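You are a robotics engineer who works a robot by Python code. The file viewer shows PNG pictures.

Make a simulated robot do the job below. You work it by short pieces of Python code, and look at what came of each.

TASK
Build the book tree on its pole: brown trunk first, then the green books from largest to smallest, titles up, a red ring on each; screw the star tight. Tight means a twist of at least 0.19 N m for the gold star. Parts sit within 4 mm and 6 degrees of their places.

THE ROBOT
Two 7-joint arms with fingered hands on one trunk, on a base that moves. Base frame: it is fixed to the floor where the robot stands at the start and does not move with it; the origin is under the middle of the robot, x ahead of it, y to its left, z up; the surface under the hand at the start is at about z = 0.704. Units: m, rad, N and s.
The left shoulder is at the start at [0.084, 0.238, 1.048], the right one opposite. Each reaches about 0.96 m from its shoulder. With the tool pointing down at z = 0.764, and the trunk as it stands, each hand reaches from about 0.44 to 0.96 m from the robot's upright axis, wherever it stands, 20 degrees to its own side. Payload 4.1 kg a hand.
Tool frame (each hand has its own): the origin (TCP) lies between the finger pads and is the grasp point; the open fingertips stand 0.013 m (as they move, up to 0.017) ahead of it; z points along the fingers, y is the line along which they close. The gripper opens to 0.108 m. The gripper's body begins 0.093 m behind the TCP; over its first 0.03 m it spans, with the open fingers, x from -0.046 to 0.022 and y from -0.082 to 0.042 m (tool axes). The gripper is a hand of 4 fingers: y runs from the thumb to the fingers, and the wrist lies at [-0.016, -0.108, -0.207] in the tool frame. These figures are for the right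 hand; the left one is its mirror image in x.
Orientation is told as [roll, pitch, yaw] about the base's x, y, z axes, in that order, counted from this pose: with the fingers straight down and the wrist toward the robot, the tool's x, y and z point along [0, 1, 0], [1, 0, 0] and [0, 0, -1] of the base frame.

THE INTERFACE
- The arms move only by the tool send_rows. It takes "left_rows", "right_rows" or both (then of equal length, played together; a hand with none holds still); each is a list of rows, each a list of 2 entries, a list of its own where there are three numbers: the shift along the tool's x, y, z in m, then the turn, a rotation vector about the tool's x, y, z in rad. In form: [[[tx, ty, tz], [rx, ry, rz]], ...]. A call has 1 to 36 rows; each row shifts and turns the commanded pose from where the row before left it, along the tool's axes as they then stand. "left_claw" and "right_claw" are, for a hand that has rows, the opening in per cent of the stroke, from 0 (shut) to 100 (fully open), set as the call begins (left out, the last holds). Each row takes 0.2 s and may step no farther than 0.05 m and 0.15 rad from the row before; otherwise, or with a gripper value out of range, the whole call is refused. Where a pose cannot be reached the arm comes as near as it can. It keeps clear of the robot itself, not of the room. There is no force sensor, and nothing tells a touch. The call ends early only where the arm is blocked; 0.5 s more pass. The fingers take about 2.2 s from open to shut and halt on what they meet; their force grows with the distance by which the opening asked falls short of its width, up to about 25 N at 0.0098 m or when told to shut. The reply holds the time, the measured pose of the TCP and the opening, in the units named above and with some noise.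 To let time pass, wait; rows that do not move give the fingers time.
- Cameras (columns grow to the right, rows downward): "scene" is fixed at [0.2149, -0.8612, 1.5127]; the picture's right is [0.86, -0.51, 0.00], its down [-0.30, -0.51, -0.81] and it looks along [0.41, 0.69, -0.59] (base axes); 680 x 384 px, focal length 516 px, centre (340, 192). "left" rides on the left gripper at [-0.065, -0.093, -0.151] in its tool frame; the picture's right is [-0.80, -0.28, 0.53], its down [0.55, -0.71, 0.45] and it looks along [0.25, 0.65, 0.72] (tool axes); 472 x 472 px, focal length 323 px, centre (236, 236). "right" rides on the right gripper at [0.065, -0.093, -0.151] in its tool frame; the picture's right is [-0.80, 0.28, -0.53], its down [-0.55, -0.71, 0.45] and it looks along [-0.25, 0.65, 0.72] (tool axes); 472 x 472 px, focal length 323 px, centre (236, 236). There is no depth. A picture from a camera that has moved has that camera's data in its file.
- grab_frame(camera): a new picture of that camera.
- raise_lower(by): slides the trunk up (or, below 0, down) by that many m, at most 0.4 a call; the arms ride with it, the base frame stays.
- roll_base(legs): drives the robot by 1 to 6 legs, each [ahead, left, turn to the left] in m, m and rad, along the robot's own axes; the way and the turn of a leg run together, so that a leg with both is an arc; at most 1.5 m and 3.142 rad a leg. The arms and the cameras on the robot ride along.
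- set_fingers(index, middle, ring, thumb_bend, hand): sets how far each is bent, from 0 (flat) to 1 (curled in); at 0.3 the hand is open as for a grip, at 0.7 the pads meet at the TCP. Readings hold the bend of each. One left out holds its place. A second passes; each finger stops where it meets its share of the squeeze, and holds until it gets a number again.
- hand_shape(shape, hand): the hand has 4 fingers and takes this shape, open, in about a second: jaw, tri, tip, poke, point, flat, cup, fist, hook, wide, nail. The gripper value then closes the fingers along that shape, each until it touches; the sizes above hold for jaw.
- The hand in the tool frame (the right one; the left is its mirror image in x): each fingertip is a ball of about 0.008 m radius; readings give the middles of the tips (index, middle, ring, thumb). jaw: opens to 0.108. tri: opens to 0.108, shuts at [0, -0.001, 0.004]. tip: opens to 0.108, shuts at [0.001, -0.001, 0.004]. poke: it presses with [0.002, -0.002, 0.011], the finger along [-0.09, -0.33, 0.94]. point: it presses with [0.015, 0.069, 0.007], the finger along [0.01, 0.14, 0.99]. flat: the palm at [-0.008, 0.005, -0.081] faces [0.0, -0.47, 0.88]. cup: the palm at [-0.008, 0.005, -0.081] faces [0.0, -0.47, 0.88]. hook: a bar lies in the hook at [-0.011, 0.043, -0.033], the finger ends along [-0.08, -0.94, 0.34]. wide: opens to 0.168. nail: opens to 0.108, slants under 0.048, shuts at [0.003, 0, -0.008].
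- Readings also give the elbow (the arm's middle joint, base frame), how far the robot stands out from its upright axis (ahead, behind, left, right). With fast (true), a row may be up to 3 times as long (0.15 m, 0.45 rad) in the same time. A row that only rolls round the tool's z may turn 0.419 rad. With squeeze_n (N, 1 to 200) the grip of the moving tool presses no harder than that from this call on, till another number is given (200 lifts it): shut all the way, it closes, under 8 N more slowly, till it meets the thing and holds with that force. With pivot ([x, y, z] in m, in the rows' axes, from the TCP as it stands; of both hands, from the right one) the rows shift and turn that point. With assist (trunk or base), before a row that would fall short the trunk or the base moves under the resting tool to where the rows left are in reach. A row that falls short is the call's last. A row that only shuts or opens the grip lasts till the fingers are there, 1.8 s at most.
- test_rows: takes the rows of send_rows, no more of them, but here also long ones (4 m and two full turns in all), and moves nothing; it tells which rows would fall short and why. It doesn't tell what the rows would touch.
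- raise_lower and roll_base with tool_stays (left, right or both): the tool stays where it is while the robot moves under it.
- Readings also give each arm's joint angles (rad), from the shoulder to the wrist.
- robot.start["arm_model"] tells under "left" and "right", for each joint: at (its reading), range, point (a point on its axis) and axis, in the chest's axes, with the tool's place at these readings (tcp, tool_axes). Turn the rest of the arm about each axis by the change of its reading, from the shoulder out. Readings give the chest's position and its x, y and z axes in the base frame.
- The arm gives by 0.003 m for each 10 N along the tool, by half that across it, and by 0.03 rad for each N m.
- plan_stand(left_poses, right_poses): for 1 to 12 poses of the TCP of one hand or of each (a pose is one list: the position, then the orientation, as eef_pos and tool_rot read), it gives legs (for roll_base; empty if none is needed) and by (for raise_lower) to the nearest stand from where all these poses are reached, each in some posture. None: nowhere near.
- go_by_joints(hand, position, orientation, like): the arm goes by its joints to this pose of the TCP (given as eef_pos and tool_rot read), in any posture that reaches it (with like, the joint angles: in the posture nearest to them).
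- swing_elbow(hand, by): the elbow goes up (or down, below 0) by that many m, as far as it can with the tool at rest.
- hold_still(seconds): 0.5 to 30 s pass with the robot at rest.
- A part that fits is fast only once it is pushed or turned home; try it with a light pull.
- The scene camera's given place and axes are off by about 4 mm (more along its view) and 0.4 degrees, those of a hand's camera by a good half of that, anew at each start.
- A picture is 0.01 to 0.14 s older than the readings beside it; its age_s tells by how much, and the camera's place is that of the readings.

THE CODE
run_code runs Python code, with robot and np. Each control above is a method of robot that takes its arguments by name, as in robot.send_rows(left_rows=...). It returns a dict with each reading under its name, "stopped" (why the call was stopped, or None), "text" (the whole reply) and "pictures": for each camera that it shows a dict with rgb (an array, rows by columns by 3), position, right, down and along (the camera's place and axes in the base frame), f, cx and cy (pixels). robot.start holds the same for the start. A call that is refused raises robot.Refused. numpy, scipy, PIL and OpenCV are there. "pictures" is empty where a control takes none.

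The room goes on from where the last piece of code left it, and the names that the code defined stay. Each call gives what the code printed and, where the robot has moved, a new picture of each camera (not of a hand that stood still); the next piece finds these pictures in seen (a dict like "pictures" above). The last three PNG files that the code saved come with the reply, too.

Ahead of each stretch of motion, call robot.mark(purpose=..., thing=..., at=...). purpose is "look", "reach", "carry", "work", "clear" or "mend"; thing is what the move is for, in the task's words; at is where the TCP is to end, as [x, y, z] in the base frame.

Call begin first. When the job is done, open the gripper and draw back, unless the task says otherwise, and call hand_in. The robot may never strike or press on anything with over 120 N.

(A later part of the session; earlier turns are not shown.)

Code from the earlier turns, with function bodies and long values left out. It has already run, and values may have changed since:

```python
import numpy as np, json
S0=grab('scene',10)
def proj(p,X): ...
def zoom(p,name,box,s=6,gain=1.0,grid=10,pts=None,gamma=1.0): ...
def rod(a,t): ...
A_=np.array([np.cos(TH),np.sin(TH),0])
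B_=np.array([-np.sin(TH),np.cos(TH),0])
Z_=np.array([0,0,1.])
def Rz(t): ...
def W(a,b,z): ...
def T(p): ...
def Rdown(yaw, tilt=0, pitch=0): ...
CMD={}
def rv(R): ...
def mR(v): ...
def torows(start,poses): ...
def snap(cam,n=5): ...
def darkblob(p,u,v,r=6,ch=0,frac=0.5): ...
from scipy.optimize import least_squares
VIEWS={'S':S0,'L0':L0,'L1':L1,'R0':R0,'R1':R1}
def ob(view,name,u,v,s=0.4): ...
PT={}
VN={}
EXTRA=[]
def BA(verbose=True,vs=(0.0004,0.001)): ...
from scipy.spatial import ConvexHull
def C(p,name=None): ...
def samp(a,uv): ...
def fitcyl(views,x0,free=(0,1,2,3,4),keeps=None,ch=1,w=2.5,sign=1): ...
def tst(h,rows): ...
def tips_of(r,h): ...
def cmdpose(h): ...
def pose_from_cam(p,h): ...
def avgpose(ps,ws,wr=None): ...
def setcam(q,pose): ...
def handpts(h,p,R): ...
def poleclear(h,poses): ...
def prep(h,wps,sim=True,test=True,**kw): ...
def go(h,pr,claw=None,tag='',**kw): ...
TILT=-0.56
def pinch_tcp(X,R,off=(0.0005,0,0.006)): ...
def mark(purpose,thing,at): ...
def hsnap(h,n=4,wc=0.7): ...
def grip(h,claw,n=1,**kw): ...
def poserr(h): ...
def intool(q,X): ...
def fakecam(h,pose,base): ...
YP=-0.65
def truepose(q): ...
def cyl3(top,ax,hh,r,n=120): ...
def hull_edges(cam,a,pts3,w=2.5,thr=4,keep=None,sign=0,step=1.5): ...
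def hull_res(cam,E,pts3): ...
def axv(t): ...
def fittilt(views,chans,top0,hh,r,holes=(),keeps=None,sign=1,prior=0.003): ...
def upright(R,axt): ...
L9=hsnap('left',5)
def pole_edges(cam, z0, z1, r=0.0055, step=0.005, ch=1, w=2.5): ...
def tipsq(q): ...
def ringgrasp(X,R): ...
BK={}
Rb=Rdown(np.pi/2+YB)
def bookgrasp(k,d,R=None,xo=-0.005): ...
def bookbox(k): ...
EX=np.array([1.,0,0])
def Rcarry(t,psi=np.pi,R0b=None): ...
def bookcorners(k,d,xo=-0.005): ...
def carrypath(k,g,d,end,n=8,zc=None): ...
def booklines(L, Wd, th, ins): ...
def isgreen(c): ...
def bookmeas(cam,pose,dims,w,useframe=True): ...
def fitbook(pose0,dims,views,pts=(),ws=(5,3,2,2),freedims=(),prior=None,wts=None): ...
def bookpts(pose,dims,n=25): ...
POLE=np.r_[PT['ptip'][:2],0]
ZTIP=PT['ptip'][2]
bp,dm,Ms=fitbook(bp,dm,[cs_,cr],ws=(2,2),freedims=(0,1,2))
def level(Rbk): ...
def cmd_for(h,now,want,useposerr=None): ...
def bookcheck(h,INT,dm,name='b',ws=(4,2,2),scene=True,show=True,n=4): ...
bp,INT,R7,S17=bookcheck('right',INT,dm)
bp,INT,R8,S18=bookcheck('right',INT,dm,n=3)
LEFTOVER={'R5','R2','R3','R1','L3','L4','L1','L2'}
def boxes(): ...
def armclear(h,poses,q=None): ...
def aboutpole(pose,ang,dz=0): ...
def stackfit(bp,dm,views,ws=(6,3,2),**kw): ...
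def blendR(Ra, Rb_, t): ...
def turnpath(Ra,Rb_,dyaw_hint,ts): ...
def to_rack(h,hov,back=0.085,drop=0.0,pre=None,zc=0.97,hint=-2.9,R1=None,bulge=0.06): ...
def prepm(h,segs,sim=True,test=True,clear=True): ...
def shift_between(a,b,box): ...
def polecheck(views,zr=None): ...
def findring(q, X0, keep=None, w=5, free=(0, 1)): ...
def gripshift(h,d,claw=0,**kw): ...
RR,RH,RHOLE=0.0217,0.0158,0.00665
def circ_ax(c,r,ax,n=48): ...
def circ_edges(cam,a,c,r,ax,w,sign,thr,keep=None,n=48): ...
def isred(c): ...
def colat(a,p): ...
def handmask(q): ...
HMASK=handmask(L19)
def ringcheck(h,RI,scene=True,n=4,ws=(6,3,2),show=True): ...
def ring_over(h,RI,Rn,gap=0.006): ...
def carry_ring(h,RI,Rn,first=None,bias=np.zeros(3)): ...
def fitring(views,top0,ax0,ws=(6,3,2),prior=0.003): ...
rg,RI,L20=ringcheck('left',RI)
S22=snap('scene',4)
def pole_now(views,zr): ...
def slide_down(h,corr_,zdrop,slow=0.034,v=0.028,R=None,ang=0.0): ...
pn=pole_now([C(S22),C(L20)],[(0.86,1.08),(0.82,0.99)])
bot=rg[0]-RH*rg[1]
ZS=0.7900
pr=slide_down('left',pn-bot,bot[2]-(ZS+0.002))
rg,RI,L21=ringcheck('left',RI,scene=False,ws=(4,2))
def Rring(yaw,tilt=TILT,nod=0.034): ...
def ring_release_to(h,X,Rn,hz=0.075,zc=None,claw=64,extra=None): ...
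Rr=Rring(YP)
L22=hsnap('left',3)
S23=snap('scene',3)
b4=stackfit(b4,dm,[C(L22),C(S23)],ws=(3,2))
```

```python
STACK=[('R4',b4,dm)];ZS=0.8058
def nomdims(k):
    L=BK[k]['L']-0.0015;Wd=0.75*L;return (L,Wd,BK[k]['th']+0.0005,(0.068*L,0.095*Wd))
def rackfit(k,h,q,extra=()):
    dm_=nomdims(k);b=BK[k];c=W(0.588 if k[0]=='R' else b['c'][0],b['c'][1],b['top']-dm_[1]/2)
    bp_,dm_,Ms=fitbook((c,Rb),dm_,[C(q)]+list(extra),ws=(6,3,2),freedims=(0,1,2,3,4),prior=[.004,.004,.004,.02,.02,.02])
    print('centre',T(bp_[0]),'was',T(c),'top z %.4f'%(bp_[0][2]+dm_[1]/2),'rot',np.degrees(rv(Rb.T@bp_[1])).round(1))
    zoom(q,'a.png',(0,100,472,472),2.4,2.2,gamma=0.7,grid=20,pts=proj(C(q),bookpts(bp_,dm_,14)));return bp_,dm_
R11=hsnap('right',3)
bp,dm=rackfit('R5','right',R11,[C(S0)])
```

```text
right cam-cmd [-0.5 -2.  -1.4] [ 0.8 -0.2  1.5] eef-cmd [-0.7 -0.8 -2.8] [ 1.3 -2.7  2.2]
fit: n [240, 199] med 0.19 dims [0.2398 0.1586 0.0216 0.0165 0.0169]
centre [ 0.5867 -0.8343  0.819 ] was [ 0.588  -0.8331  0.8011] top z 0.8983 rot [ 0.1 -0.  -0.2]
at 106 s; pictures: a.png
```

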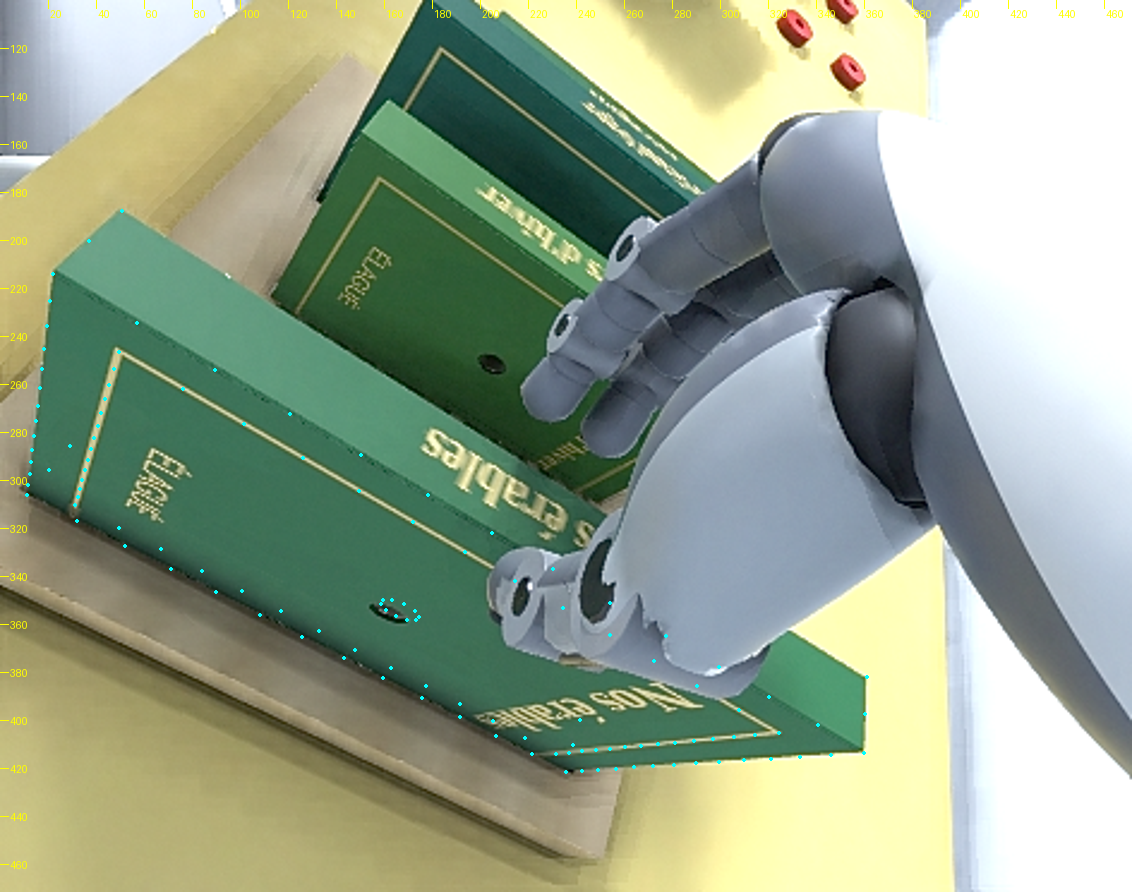

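```python
_bm=bookmeas;ZMIN=[0]
def bookmeas(cam,pose,dims,w,useframe=True):
    M=_bm(cam,pose,dims,w,useframe)
    if ZMIN[0] and len(M):
        E=booklines(*dims);P0=np.array([e[0] for e in E]);P1=np.array([e[1] for e in E]);ii=M[:,0].astype(int)
        X=pose[0]+(P0[ii]+M[:,1:2]*(P1[ii]-P0[ii]))@pose[1].T;M=M[X[:,2]>ZMIN[0]]
    return M
def rackfit(k,h,q,extra=()):
    dm_=nomdims(k);b=BK[k];c=W(0.588 if k[0]=='R' else b['c'][0],b['c'][1],b['top']-dm_[1]/2);ZMIN[0]=0.745
    try: bp_,dm_,Ms=fitbook((c,Rb),dm_,[C(q)]+list(extra),ws=(5,3,2),freedims=(0,2),prior=[.003,.003,.001,.02,.02,.02])
    finally: ZMIN[0]=0
    print('centre',T(bp_[0]),'was',T(c),'top z %.4f'%(bp_[0][2]+dm_[1]/2),'rot',np.degrees(rv(Rb.T@bp_[1])).round(1))
    zoom(q,'a.png',(0,100,472,472),2.4,2.2,gamma=0.7,grid=20,pts=proj(C(q),bookpts(bp_,dm_,14)));return bp_,dm_
bp,dm=rackfit('R5','right',R11,[C(S0)])
```

```text
fit: n [187, 143] med 0.20 dims [0.2413 0.1845 0.0212 0.0167 0.0175]
centre [ 0.587  -0.834   0.8054] was [ 0.588  -0.8331  0.8011] top z 0.8976 rot [ 0.1 -0.  -0.2]
at 106 s; pictures: a.png
```

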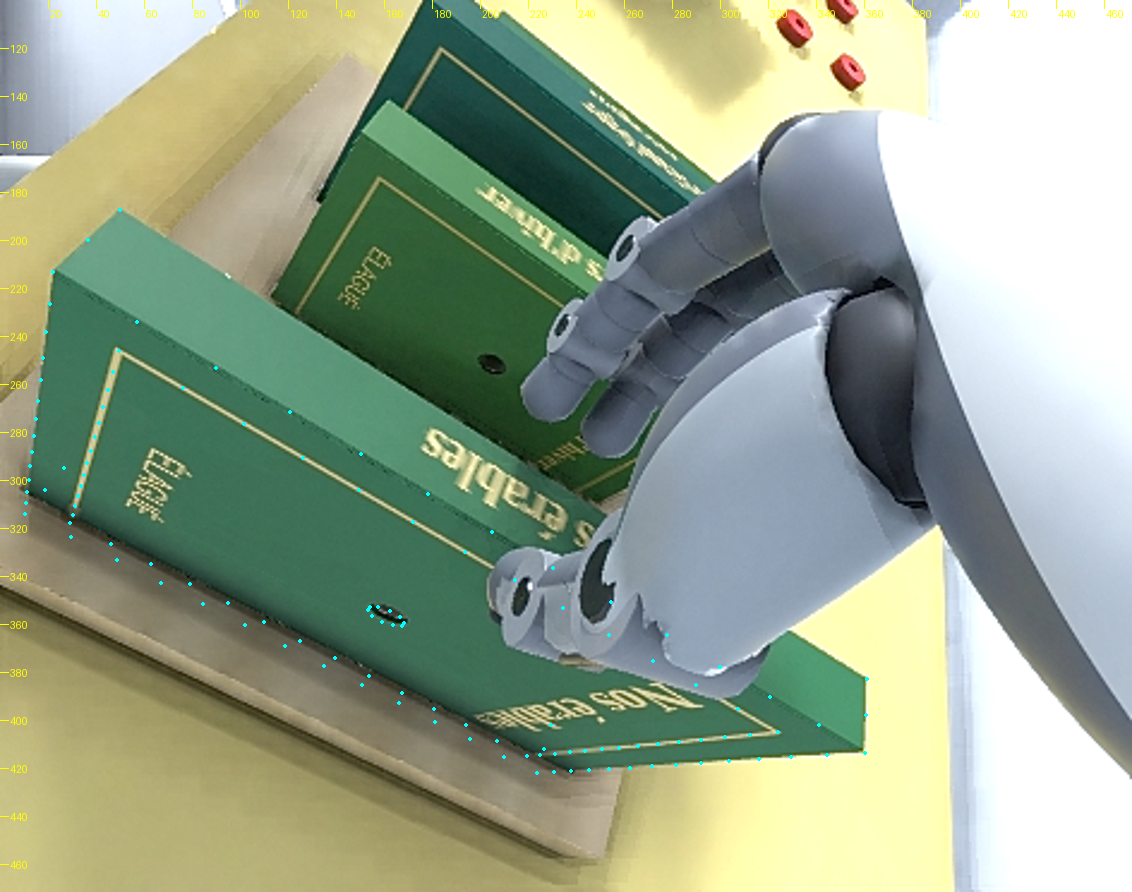

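```python
def bookgrab(h,g,R,top):
    first=g.copy();first[2]=top-0.004
    r=go(h,prep(h,[(first,R)],v=0.016,ramp=1.2,sim=False,test=False),tag='book in')
    assert poserr(h)<0.0045
    r=go(h,prep(h,[(g,R)],v=0.018,ramp=1.2,sim=False,test=False),tag='book at')
    assert poserr(h)<0.0045
    r=grip(h,0,squeeze_n=200);print(r[h+'_fingertips']);assert 0.008<r[h+'_finger_gap']<0.024
dm=nomdims('R5');BK['R5']['W']=dm[1];BK['R5']['c'][1]=-0.8325
D_=0.048;g=bookgrasp('R5',D_)
mark('reach','second largest green book',g)
bookgrab('right',g,Rb,BK['R5']['top'])
LEFTOVER.discard('R5')
def carry_book(h,k,d,psi,pitch,zend,gap=0.04,R0b=None,zc=None,bulge=0.03,n=8,sgn=1):
    b=BK[k];g_,R0b=CMD[h]
    Rend=Rz(psi)@R0b@rod(EX,np.pi/2+pitch);zd=Rend[:,2]*[1,1,0];zd/=np.linalg.norm(zd)
    end=POLE+zend*Z_-(b['W']-d+gap)*zd+0.004*Rend[:,0]*sgn
    z1=zc or max([BK[j]['top'] for j in LEFTOVER if j[0]==k[0]]+[0.76])+0.02+b['W']-d
    top=np.array([g_[0],g_[1],z1]);wps=[]
    for t in np.arange(1,n+1)/n:
        p=top+(end-top)*t+bulge*np.sin(np.pi*t)*A_+0.015*np.sin(np.pi*t)*Z_
        wps.append((p,Rz(psi*t)@R0b@rod(EX,(np.pi/2+pitch)*t)))
    pr=prepm(h,[([(top,R0b)]+wps,dict(v=0.04,w=0.135,blend=0.024,ramp=4))],test=False)
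    cs=bookcorners(k,d)
    X=np.array([[T(p+R@c_) for c_ in cs] for p,R in pr[0]])
    for i in range(0,len(X),3):print(i,X[i].min(0).round(3),X[i].max(0).round(3))
    print('last',X[-1].min(0).round(3),X[-1].max(0).round(3))
    tx=tst(h,pr[1])['text'].split('\n')[0];print(tx)
    return pr
pr=carry_book('right','R5',D_,np.pi-0.25,0.13,1.135)
```

```text
t 107.1 err [-1.9 -0.2 -1.8] [ 1. -0.  2.] gap 0.0337 q [0.843, 1.234, -0.791, 0.679, -1.08, 1.74, 1.159] elb [ 0.29 -0.83  1.09] chest z 1.1426 ["right joints allow a turn about the tool's z of: [1.396, -4.363]"]
t 108.5 err [-1.9 -1.9 -0.7] [-0. -0.  0.] gap 0.0337 q [0.805, 1.19, -0.801, 0.635, -1.084, 1.698, 1.101] elb [ 0.29 -0.82  1.07] chest z 1.1426 ["right joints allow a turn about the tool's z of: [1.396, -4.363]"]
t 110.0 err [-2.  -1.5 -0.3] [2. 1. 5.] gap 0.0123 q [0.806, 1.19, -0.803, 0.634, -1.086, 1.7, 1.1] elb [ 0.29 -0.82  1.07] chest z 1.1426 ["right joints allow a turn about the tool's z of: [1.396, -4.363]"]
[[0.0082, 0.0148, 0.0047], [-0.0101, 0.0137, 0.0042], [-0.0278, 0.0136, 0.0013], [-0.0011, -0.0186, 0.0032]]
n 33 q [ 1.16  1.18 -0.88  2.19 -1.36  0.68 -0.12] arm-pole 0.41 margin 0.09 hand-pole (np.float64(0.156), 32, 7)
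near: {'wall': (np.float64(0.065), 'fore', 4)}
0 [ 0.464 -0.844  0.718] [ 0.712 -0.821  0.902]
3 [ 0.464 -0.844  0.803] [ 0.712 -0.821  0.987]
6 [ 0.463 -0.844  0.899] [ 0.714 -0.784  1.086]
9 [ 0.464 -0.837  0.919] [ 0.717 -0.667  1.104]
12 [ 0.472 -0.811  0.943] [ 0.717 -0.563  1.119]
15 [ 0.486 -0.755  0.971] [ 0.708 -0.477  1.13 ]
18 [ 0.506 -0.669  1.002] [ 0.681 -0.41   1.138]
21 [ 0.466 -0.601  1.035] [ 0.695 -0.318  1.143]
24 [ 0.413 -0.533  1.069] [ 0.703 -0.225  1.144]
27 [ 0.371 -0.449  1.103] [ 0.681 -0.153  1.143]
30 [ 0.346 -0.363  1.118] [ 0.639 -0.108  1.156]
last [ 0.341 -0.339  1.118] [ 0.626 -0.1    1.163]
every row is in reach
at 110 s; pictures: scene, right
```

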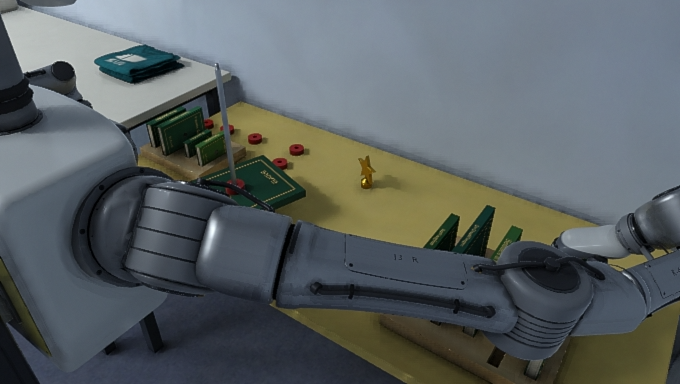

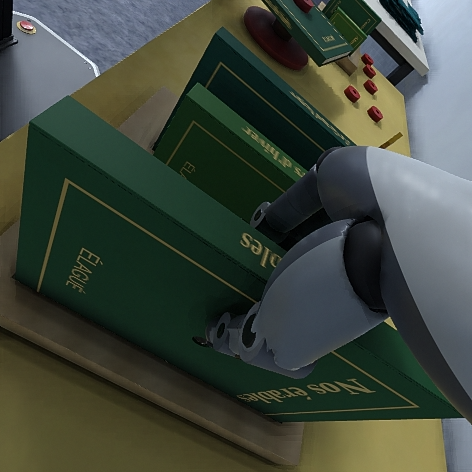

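```python
def carry_book(h,k,d,psi,pitch,gap=0.03,zc=None,bulge=0.03,n=8,xo=-0.004,w=0.14,lead=1.0):
    b=BK[k];g_,R0b=CMD[h]
    Rend=Rz(psi)@R0b@rod(EX,np.pi/2+pitch);zd=Rend[:,2]*[1,1,0];zd/=np.linalg.norm(zd)
    zmid=ZTIP+b['th']/2
    end=POLE+(zmid+0.034)*Z_-(b['W']-d+gap)*zd-xo*Rend[:,0]
    fin=POLE+(zmid+0.02)*Z_-(b['W']/2-d-0.001)*zd-xo*Rend[:,0]
    z1=zc or max([BK[j]['top'] for j in LEFTOVER if j[0]==k[0]]+[0.76])+0.02+b['W']-d
    top=np.array([g_[0],g_[1],z1]);wps=[]
    for t in np.arange(1,n+1)/n:
        p=top+(end-top)*t+bulge*np.sin(np.pi*t)*A_+0.015*np.sin(np.pi*t)*Z_
        wps.append((p,Rz(psi*t)@R0b@rod(EX,(np.pi/2+pitch)*t**lead)))
    wps+=[(fin+0.012*Z_-0.03*zd,Rend),(fin,Rend)]
    pr=prepm(h,[([(top,R0b)]+wps,dict(v=0.043,w=w,blend=0.024,ramp=3.5))],test=False)
    cs=bookcorners(k,d)
    X=np.array([[T(p+R@c_) for c_ in cs] for p,R in pr[0]])
    for i in range(0,len(X),4):print(i,X[i].min(0).round(3),X[i].max(0).round(3))
    print(len(X),'last',X[-1].min(0).round(3),X[-1].max(0).round(3))
    if len(X)<=36:
        tx=tst(h,pr[1])['text'].split('\n')[0];print(tx);assert tx.startswith('every')
    INT=(np.array([xo,0,0])+rod(EX,-pitch)@np.array([0,0,b['W']/2-d-0.001]),rod(EX,-pitch))
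    return pr,INT
pr,INT=carry_book('right','R5',D_,np.pi-0.25,0.13,lead=0.9)
```

```text
n 34 q [ 1.4   0.83 -1.02  1.99 -1.64  0.71  0.18] arm-pole 0.28 margin 0.09 hand-pole (np.float64(0.023), 33, 7)
near: {'wall': (np.float64(0.065), 'fore', 4)}
0 [ 0.464 -0.844  0.719] [ 0.712 -0.821  0.904]
4 [ 0.464 -0.844  0.861] [ 0.712 -0.821  1.045]
8 [ 0.463 -0.844  0.919] [ 0.719 -0.683  1.103]
12 [ 0.473 -0.803  0.957] [ 0.723 -0.54   1.126]
16 [ 0.496 -0.704  1.002] [ 0.7   -0.43   1.142]
20 [ 0.467 -0.595  1.051] [ 0.699 -0.311  1.151]
24 [ 0.395 -0.492  1.1  ] [ 0.699 -0.184  1.156]
28 [ 0.349 -0.359  1.134] [ 0.645 -0.101  1.171]
32 [ 0.371 -0.219  1.125] [0.655 0.02  1.169]
34 last [ 0.373 -0.21   1.121] [0.658 0.03  1.166]
every row is in reach
at 110 s; pictures: scene
```

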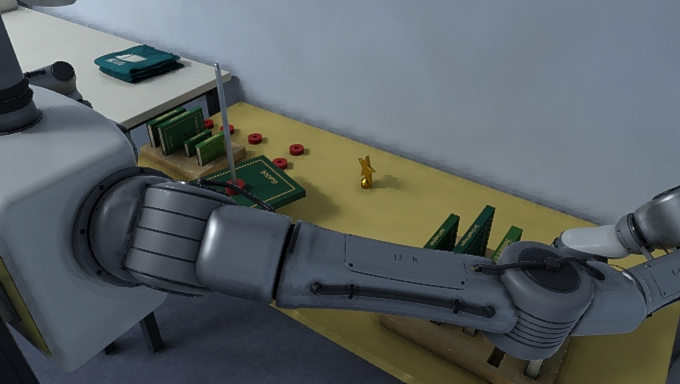

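```python
mark('carry','second largest green book',POLE+0.82*Z_-0.044*B_)
r=go('right',pr,tag='R5 over');print(r['right_fingertips'])
def bookcheck(h,INT,dm,ws=(4,2,2),scene=True,show=True,n=4,free=(),extra=()):
    q=hsnap(h,n);s_=snap('scene',n);hp=q['pose'];p0=(hp[0]+hp[1]@INT[0],hp[1]@INT[1]);vs=([C(s_)] if scene else [])+[C(q)]+list(extra)
    if ws[0]>6:
        # coarse search over the droop first
        best=None
        for a in np.arange(-0.16,0.161,0.02):
            Rk=hp[1]@rod(EX,a);pp=(hp[0]+Rk@INT[0],Rk@INT[1]);n_=sum(len(bookmeas(v,pp,dm,2.5)) for v in vs)
            if best is None or n_>best[0]:best=(n_,a,pp)
        p0=best[2];print('droop offset %.2f n %d'%(best[1],best[0]))
    bp,dm2,Ms=fitbook(p0,dm,vs,ws=ws,freedims=free)
    INT=(hp[1].T@(bp[0]-hp[0]),hp[1].T@bp[1]);ax=-bp[1][:,1];bot=bp[0]-ax*dm2[2]/2
    print('bottom hole - pole (table axes) mm',((T(bot)-T(POLE))[:2]*1000).round(1),'z %.4f'%bot[2],'tilt deg',np.degrees(T(ax)[:2]).round(1),'in tool',INT[0],np.degrees(rv(INT[1])).round(1))
    if show:
        u=proj(C(s_),bp[0]);x0=int(max(0,u[0]-85));y0=int(max(0,u[1]-50))
        zoom(s_,'b.png',(x0,y0,x0+190,y0+120),6,1.6,gamma=0.7,grid=20,pts=proj(C(s_),bookpts(bp,dm2,12)))
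        zoom(q,'a.png',(0,40,472,472),2.2,2.0,gamma=0.7,grid=20,pts=proj(C(q),bookpts(bp,dm2,14)))
    return bp,INT,dm2,q,s_
bp,INT,dm,R12,S24=bookcheck('right',INT,dm,ws=(7,4,2,2),free=(0,1,2,3,4))
pn=pole_now([C(S24),C(R12)],[(0.86,1.02),(0.83,0.98)])
```

```text
t 118.1 err [ 0.2 -0.4  1.6] [-7.  3.  3.] gap 0.0119 q [1.239, 0.721, -0.801, 1.995, -1.717, 0.918, 0.15] elb [ 0.43 -0.66  1.1 ] chest z 1.1421 ["right joints allow a turn about the tool's z of: [4.014, -1.222]"]
[[0.0082, 0.0148, 0.0047], [-0.0107, 0.0152, 0.0041], [-0.0269, 0.0139, -0.0002], [-0.0011, -0.0186, 0.0032]]
right cam-cmd [ 0.9 -2.   2. ] [-7.2  3.9  1.5] eef-cmd [ 0.2 -0.4  1.6] [-6.8  2.6  2.9]
droop offset 0.02 n 243
fit: n [185, 222] med 0.14 dims [0.2431 0.1785 0.0224 0.0166 0.0158]
bottom hole - pole (table axes) mm [-3.4 -2.8] z 1.1310 tilt deg [ 0.8 -0.4] in tool [-0.0066  0.0019  0.0407] [-6.9  0.5  0.6]
scene n 23 lateral -0.6 mm (sd 0.3) along [-0.76  0.65]
right n 26 lateral 1.2 mm (sd 0.2) along [-1.   -0.09]
pole shift (table axes) mm [-1.1 -2.1]
at 118 s; pictures: scene, right, b.png, a.png
```

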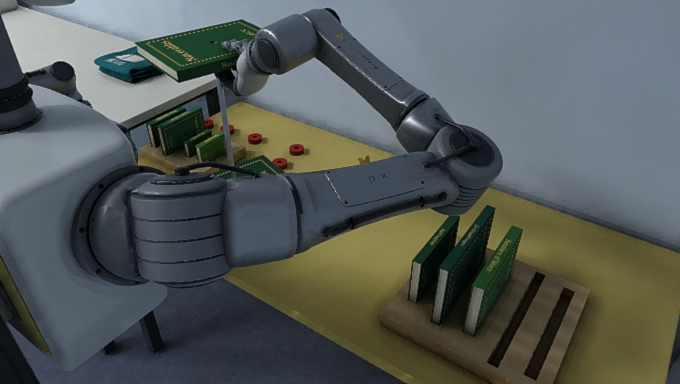

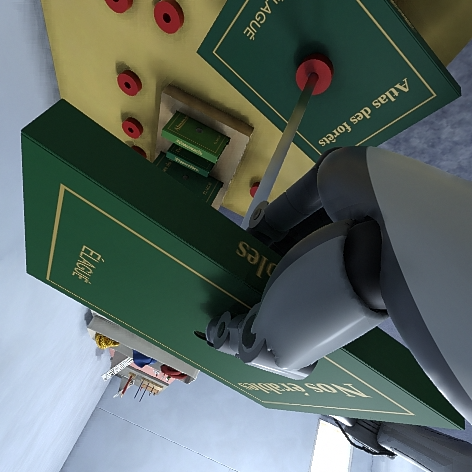

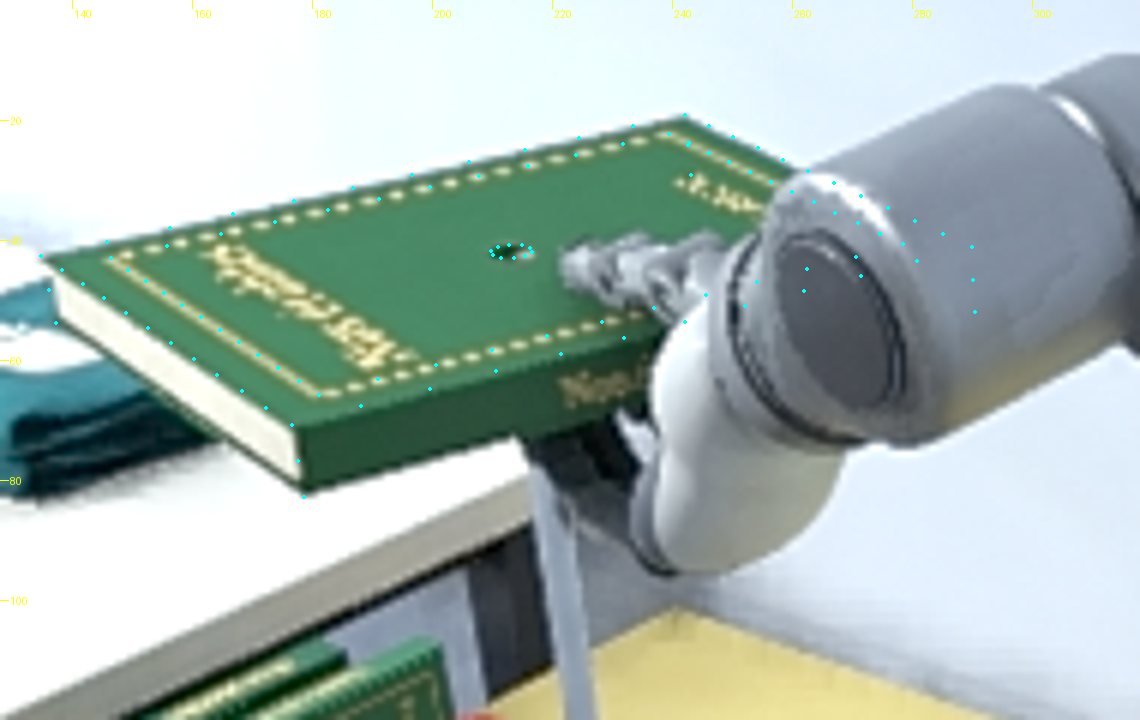

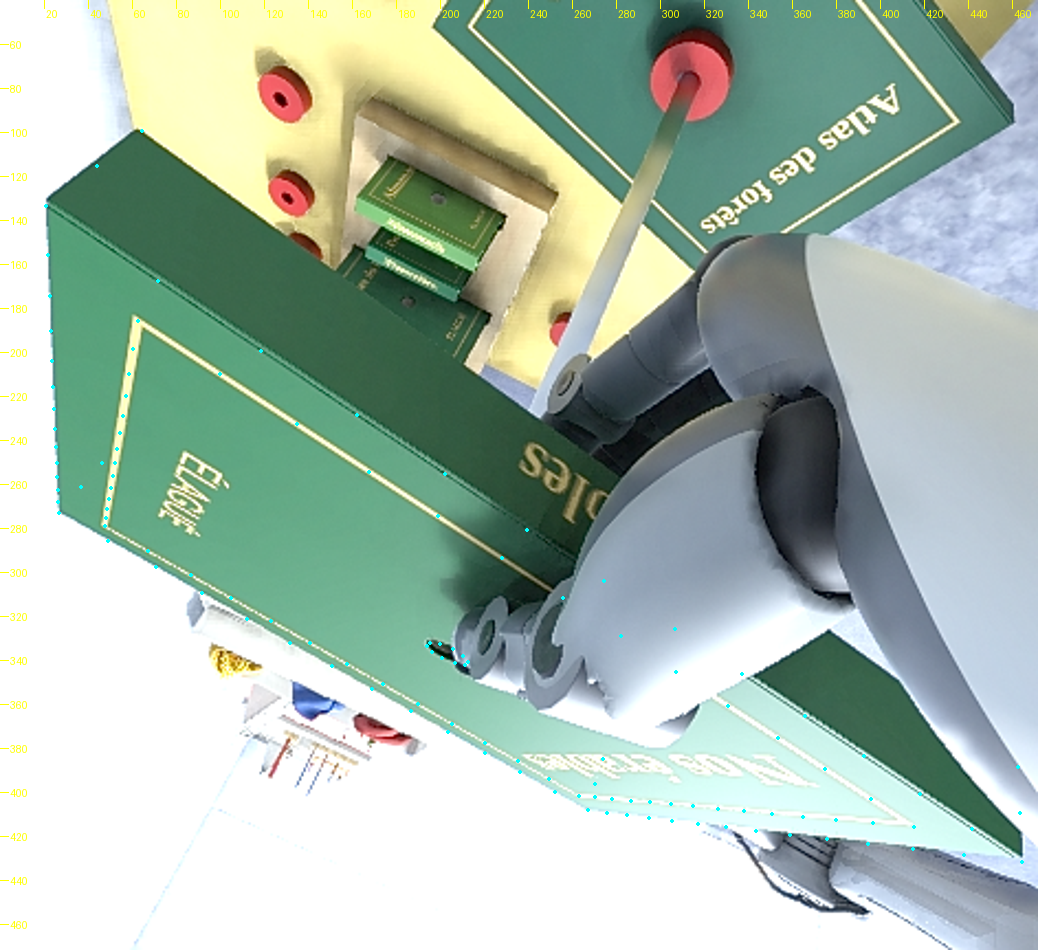

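```python
LINES=[]
def addview(name,q,ringids=(),zr=None):
    VIEWS[name]=q;c=C(q)
    for i in ringids:
        u=proj(c,PT['r%d'%i])
        if not(8<u[0]<464 and 8<u[1]<464):continue
        sz=0.0133*c['f']/((PT['r%d'%i]-c['position'])@c['along'])
        col=colat(q['rgbf'],u+[sz*0.95,0]),colat(q['rgbf'],u-[sz*0.95,0])
        if not(isred(col[0]) and isred(col[1])):continue
        try:b_=darkblob(q,*u,int(sz*0.95)+1,frac=0.6)
        except Exception:continue
        if np.hypot(*(u-b_[0]))<3 and b_[1][1]<1.5*sz:ob(name,'r%d'%i,*b_[0],0.4);print(name,'r%d'%i,(b_[0]-u).round(1),end='; ')
    if zr:
        e=pole_edges(c,*zr,r=0.006,step=0.006,w=3.5);e=e[np.abs(e[:,2]-0.012)<0.002]
        for ch in np.array_split(e,2):
            if len(ch)>2:
                z=ch[:,0].mean();X=POLE+z*Z_+np.median(ch[:,1])*np.r_[ch[0,3:5],0];LINES.append((name,z,proj(c,X),np.r_[ch[0,3:5],0]))
    print()
def lineres(pt,cams):
    out=[]
    for nm,z,uv,sd_ in LINES:
        if nm not in cams:continue
        X=np.r_[pt['ptip'][:2],z];p=proj(cams[nm],X);t=proj(cams[nm],X+0.001*Z_)-p;t/=np.linalg.norm(t);out.append(((uv-p)@[t[1],-t[0]])/0.35)
    return out
EXTRA.append(lineres)
addview('R7',R7,(1,4,5,6),(0.78,0.97));addview('R8',R8,(1,4,5,6),(0.78,0.95));addview('R12',R12,(4,5,6,7,8),(0.83,0.98))
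addview('L20',L20,(7,8),(0.82,0.99));addview('L9',L9,(),(0.8,0.98))
zoom(R8,'a.png',(165,315,215,375),14,1.2,gamma=1.0,grid=5,pts=[proj(C(R8),PT['ptip'])])
```

```text
R7 r1 [-0.   0.4]; R7 r4 [0.2 0.5]; R7 r5 [-0.2  0.4]; R7 r6 [-0.4  0.4]; 
R8 r1 [-0.2  0.3]; R8 r4 [-0.1  0.2]; R8 r5 [-0.5  0.3]; R8 r6 [-0.7  0.1]; 
R12 r5 [0.2 0.5]; R12 r6 [0.3 0.5]; R12 r7 [0.6 0.6]; 
L20 r7 [-0.5  0.5]; L20 r8 [-0.5  0.4];
at 118 s; pictures: a.png
```

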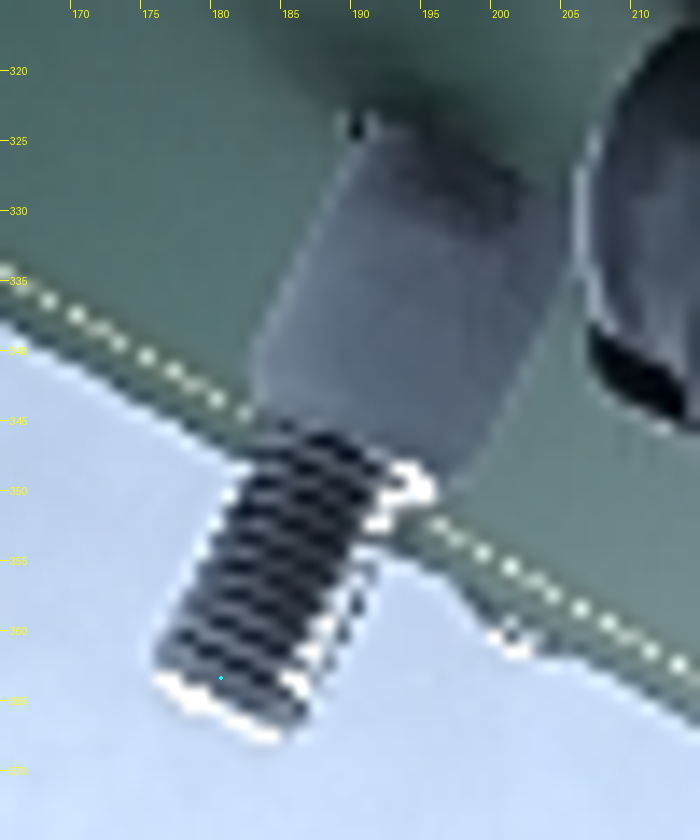

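```python
ob('R8','ptip',181.0,365.0,0.6)
sd=BA(vs=(0.0007,0.001));POLE=np.r_[PT['ptip'][:2],0];ZTIP=PT['ptip'][2];print(POLE,ZTIP,VN['R12']*1000,VN['R8']*1000)
bp,dm,_=fitbook(bp,dm,[C(S24),C(R12)],ws=(3,2,2),freedims=(0,1,2,3,4))
hp=truepose(R12);INT=(hp[1].T@(bp[0]-hp[0]),hp[1].T@bp[1]);bot=bp[0]+bp[1][:,1]*dm[2]/2;print((T(bot)-T(POLE))*1000,INT[0])
polecheck([C(S24),C(R12)],[(0.86,1.02),(0.83,0.98)])
# the same with the length held at the value measured in the rack
b2,d2,_=fitbook(bp,(0.246,dm[1]*0.246/dm[0],dm[2],dm[3]),[C(S24),C(R12)],ws=(3,2,2),freedims=(1,2,3,4));print((T(b2[0]+b2[1][:,1]*d2[2]/2)-T(POLE))*1000)
print('scene hole',darkblob(S24,213,42,4,ch=1),proj(C(S24),bp[0]-bp[1][:,1]*dm[2]/2))
```

```text
cost 21.8 n 200
scene [ 0.4 -0.4  1.2  2.  -4.4 -5.2] +- [1.5 1.4 1.7 1.2 1.3 1. ]
left [ 1.7  0.6  0.9 -0.5  1.8  0.5] +- [0.6 0.6 0.7 1.  1.1 1. ]
right [-0.9 -0.1  1.6 -1.3 -2.1 -2.8] +- [0.6 0.7 0.9 1.2 1.  1.1]
[0.5077 0.1293 0.    ] 1.1073248564534353 [-0.4202 -0.24   -0.0928  0.2979 -0.3601 -0.1053] [ 0.0606 -0.2291  0.3386 -0.0915  0.3797  0.1286]
fit: n [188, 223] med 0.11 dims [0.2438 0.1791 0.0225 0.0167 0.0159]
[  -2.2537   -2.0537 1130.3766] [-0.0065  0.0025  0.0414]
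scene n 23 lateral -0.7 mm (sd 0.3) along [-0.76  0.65]
right n 25 lateral 0.0 mm (sd 0.2) along [-1.   -0.09]
pole shift (table axes) mm [ 0.1 -1. ]
fit: n [182, 224] med 0.19 dims [0.246  0.1798 0.0225 0.0171 0.0165]
[  -2.0037   -0.24   1129.6189]
scene hole ((212.45, 42.08), (2.06, 4.6)) [213.3845  41.9517]
at 118 s; pictures: none, as the robot has not moved
```

```python
def thread_book(h,bp,dm,pn,past=0.024):
    Rl=level(bp[1]);want=(np.r_[pn[:2],ZTIP+0.005+dm[2]/2],Rl);tg=cmd_for(h,bp,want);p0,R0c=CMD[h]
    gap=p0[2]-tg[0][2];ps=[]
    n=max(2,int(np.ceil(gap/0.008)))
    for i in range(1,n+1):
        t=min(1,i/(n-0.99) if n>1 else 1);ps.append((np.r_[(p0+t*(tg[0]-p0))[:2],p0[2]-gap*i/n],R0c@mR(t*rv(R0c.T@tg[1]))))
    for z in np.r_[0.003,0.007,0.012,np.arange(0.018,past+0.0051,0.0055)]:ps.append((tg[0]-z*Z_,tg[1]))
    return go(h,(ps,torows(CMD[h],ps)),tag='book thread')
r=thread_book('right',bp,dm,POLE-0.0007*B_)
bp,INT,dm,R13,S25=bookcheck('right',INT,dm,n=3)
```

```text
t 120.4 err [-0.6  0.1  0.1] [0. 5. 0.] gap 0.0119 q [1.157, 0.707, -0.848, 2.009, -1.806, 0.867, 0.122] elb [ 0.43 -0.66  1.07] chest z 1.1423 ["right joints allow a turn about the tool's z of: [4.014, -1.047]"]
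right cam-cmd [-0.3 -2.8  0.4] [0.3 6.3 0.9] eef-cmd [-0.6  0.1  0.1] [0.3 5.3 0.2]
fit: n [195, 224] med 0.15 dims [0.2438 0.1791 0.0225 0.0167 0.0159]
bottom hole - pole (table axes) mm [-1.3 -0.8] z 1.0824 tilt deg [0.3 0.1] in tool [-0.0064  0.0026  0.0411] [-7.5  0.8  0.7]
at 120 s; pictures: scene, right, b.png, a.png
```

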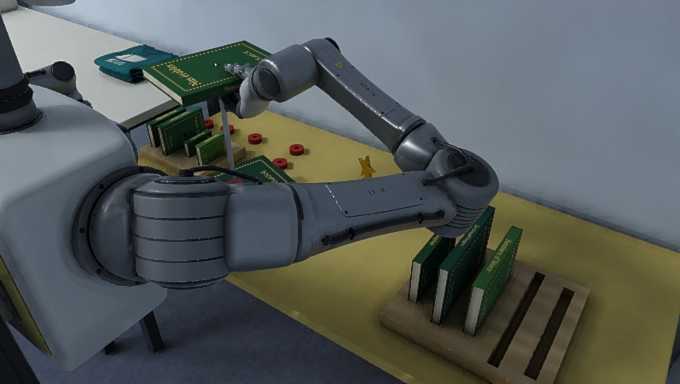

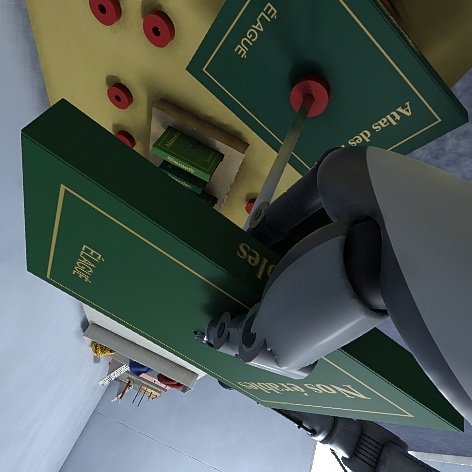

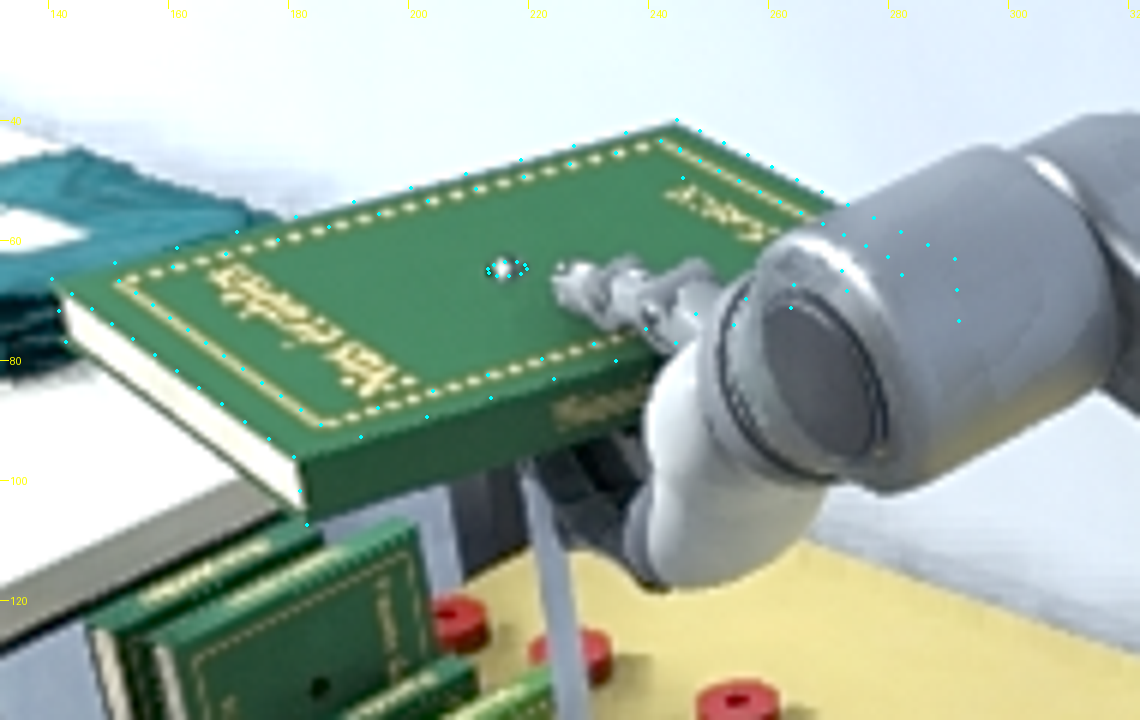

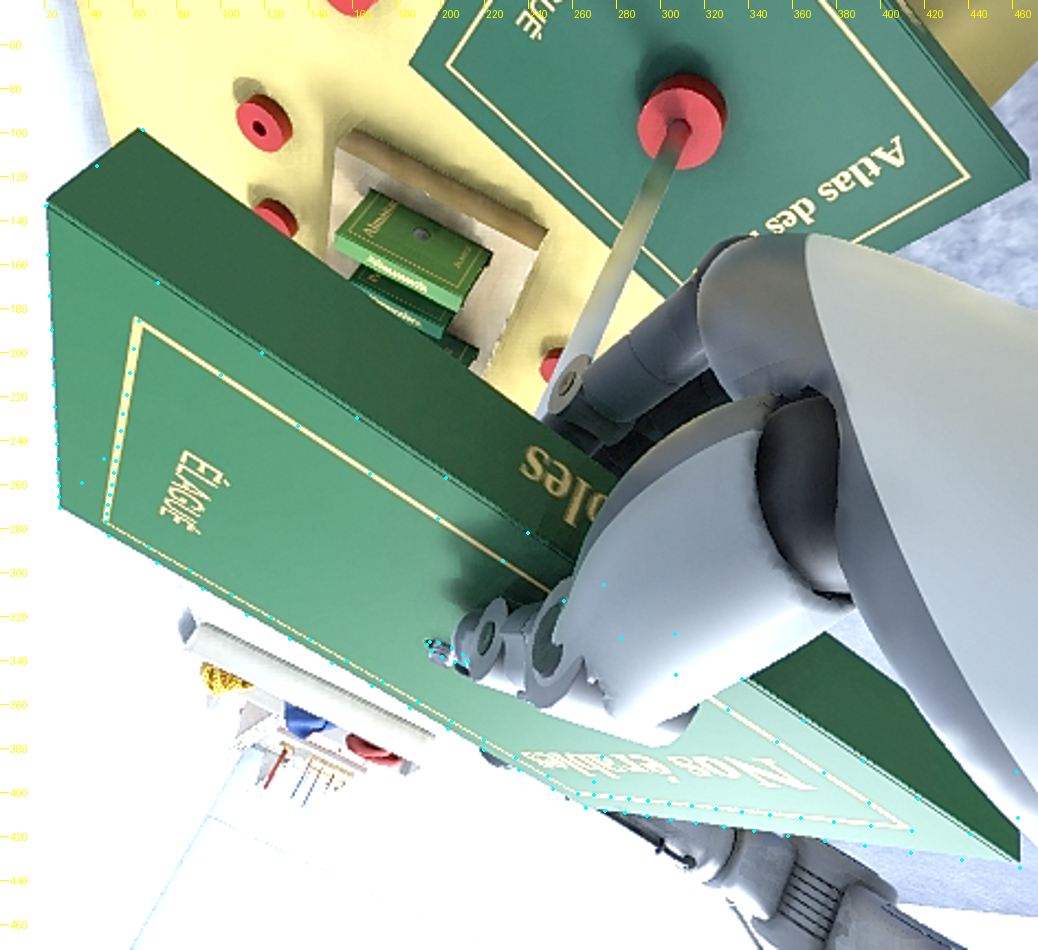

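```python
from scipy.optimize import fsolve
def finger_outline(ytip):
    mcp=np.array([0.033,-0.085]);Ls=(0.054,0.032,0.019)
    def chain(a):
        an=np.array([a[0],a[0]-a[1],a[0]-1.77*a[1]]);return mcp+np.cumsum(np.array(Ls)[:,None]*np.stack([np.sin(an),np.cos(an)],1),0)
    a=fsolve(lambda a:chain(a)[-1]-[ytip,0.004],[0.4,0.7]);J=np.vstack([mcp,chain(a)]);rs=[0.011,0.0095,0.0088,0.009];out=[]
    for i in range(3):
        for t in np.linspace(0,1,12):
            c=J[i]+t*(J[i+1]-J[i]);r=rs[i]+t*(rs[i+1]-rs[i])
            out+=[c+r*np.array([np.cos(u),np.sin(u)]) for u in np.linspace(-1.5,1.9,9)]
    out.append(J[-1]+(J[-1]-J[-2])/Ls[2]*0.011+[0.004,0]);out+=[[0.043,-0.1],[0.035,-0.11]]
    return np.array(out),J
print(finger_outline(0.0145)[1],finger_outline(0.025)[1])
def release_profile(h,pose,low,zring,ytip=0.025,clear=0.004,smax=0.09):
    # pose: true hand pose with the book on the pole; gives the lowest TCP height for each distance drawn back
    p,R=pose;zd=R[:,2]*[1,1,0];zd/=np.linalg.norm(zd);O=finger_outline(ytip)[0];sx=1 if h=='right' else -1
    P3=np.vstack([np.c_[np.full(len(O),x*sx),O]@R.T for x in(0.017,-0.01,-0.036)]);(lc,lR),ld=low;ztop=lc[2]+ld[2]/2;out=[]
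    tip=R@np.array([0,ytip,0.004])
    for s in np.arange(0,smax+1e-6,0.002):
        X=p*[1,1,0]-s*zd+P3*[1,1,0];Bc=(X-np.r_[POLE[:2],0])@lR
        over=(np.abs(Bc[:,0])<ld[0]/2+0.003)&(np.abs(Bc[:,2])<ld[1]/2+0.003);ringo=np.hypot(Bc[:,0],Bc[:,2])<RR+0.002
        zmin=max([(ztop+clear-P3[over,2]).max() if over.any() else 0,(zring+0.003-P3[ringo,2]).max() if ringo.any() else 0])
        zwant=zring-0.002-0.008-tip[2]
        out.append((s,max(zmin,zwant),max(zmin,zwant)+tip[2]+0.008-zring))
    return np.array(out),zd
hp=R13['pose']
prof,zd=release_profile('right',hp,STACK[-1][1:],ZS)
print((prof[::3]*1000).round(1));print('held gap at start',prof[0,1]+(bp[0][2]-dm[2]/2-hp[0][2])-ZS)
```

```text
[[ 0.033  -0.085 ]
 [ 0.0468 -0.0328]
 [ 0.0314 -0.0048]
 [ 0.0145  0.004 ]] [[ 0.033  -0.085 ]
 [ 0.0539 -0.0352]
 [ 0.0413 -0.0058]
 [ 0.025   0.004 ]]
[[  0.  861.7  39.6]
 [  6.  861.7  39.6]
 [ 12.  861.7  39.6]
 [ 18.  861.7  39.6]
 [ 24.  861.7  39.6]
 [ 30.  861.7  39.6]
 [ 36.  861.   38.9]
 [ 42.  858.7  36.6]
 [ 48.  854.6  32.5]
 [ 54.  851.   29. ]
 [ 60.  846.9  24.8]
 [ 66.  843.4  21.3]
 [ 72.  835.7  13.6]
 [ 78.  823.1   1. ]
 [ 84.  820.1  -2. ]
 [ 90.  820.1  -2. ]]
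held gap at start 0.047316739044411915
at 120 s; pictures: none, as the robot has not moved
```

```python
def lower_book(h,q,bp,dm,lat,claw=36,v=0.024):
    hp=q['pose'];ytip=0.0078+claw/100*0.0535
    prof,zd=release_profile(h,hp,STACK[-1][1:],ZS,ytip=ytip)
    dz=prof[0,1]-hp[0][2];p,R=CMD[h]
    pr=prepm(h,[([(p+lat-0.02*Z_,R),(p+lat+dz*Z_,R)],dict(v=v,ramp=3,blend=0.004))])
    r=go(h,pr,tag='book down');return prof,zd
prof,zd=lower_book('right',R13,bp,dm,0.001*A_)
L23=hsnap('left',3)
bp,INT,dm,R14,S26=bookcheck('right',INT,dm,n=3,extra=[C(L23)])
zoom(L23,'c.png',(170,0,472,200),4,2.0,gamma=0.7,grid=20)
```

```text
n 12 q [ 0.83  0.63 -1.1   1.82 -1.97  0.54 -0.19] arm-pole 0.26 margin 0.52 hand-pole (np.float64(0.022), 11, 7)
near: {'R2': (np.float64(0.034), 'elbow', 10), 'R3': (np.float64(0.059), 'elbow', 11), 'R1': (np.float64(0.061), 'fore', 11)}
every row is in reach
t 123.3 err [-0.6 -1.9 -1.5] [1. 5. 2.] gap 0.0119 q [0.82, 0.637, -1.101, 1.833, -1.984, 0.536, -0.185] elb [ 0.37 -0.67  0.95] chest z 1.1424 ["right joints allow a turn about the tool's z of: [4.538, -0.698]"]
left cam-cmd [0.9 3.  0.1] [-1.   0.3  1.5] eef-cmd [-1.1  3.4  0.3] [-1.   0.2  2.9]
right cam-cmd [-0.7 -2.2 -0.4] [-1.4  4.2  0.5] eef-cmd [-0.6 -1.9 -1.5] [1.3 4.8 2.1]
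fit: n [206, 216, 46] med 0.22 dims [0.2438 0.1791 0.0225 0.0167 0.0159]
bottom hole - pole (table axes) mm [-0.4 -0.7] z 0.8529 tilt deg [0.2 0.7] in tool [-0.0064  0.0033  0.0417] [-8.   0.9  0.6]
at 123 s; pictures: scene, right, b.png, a.png, c.png
```

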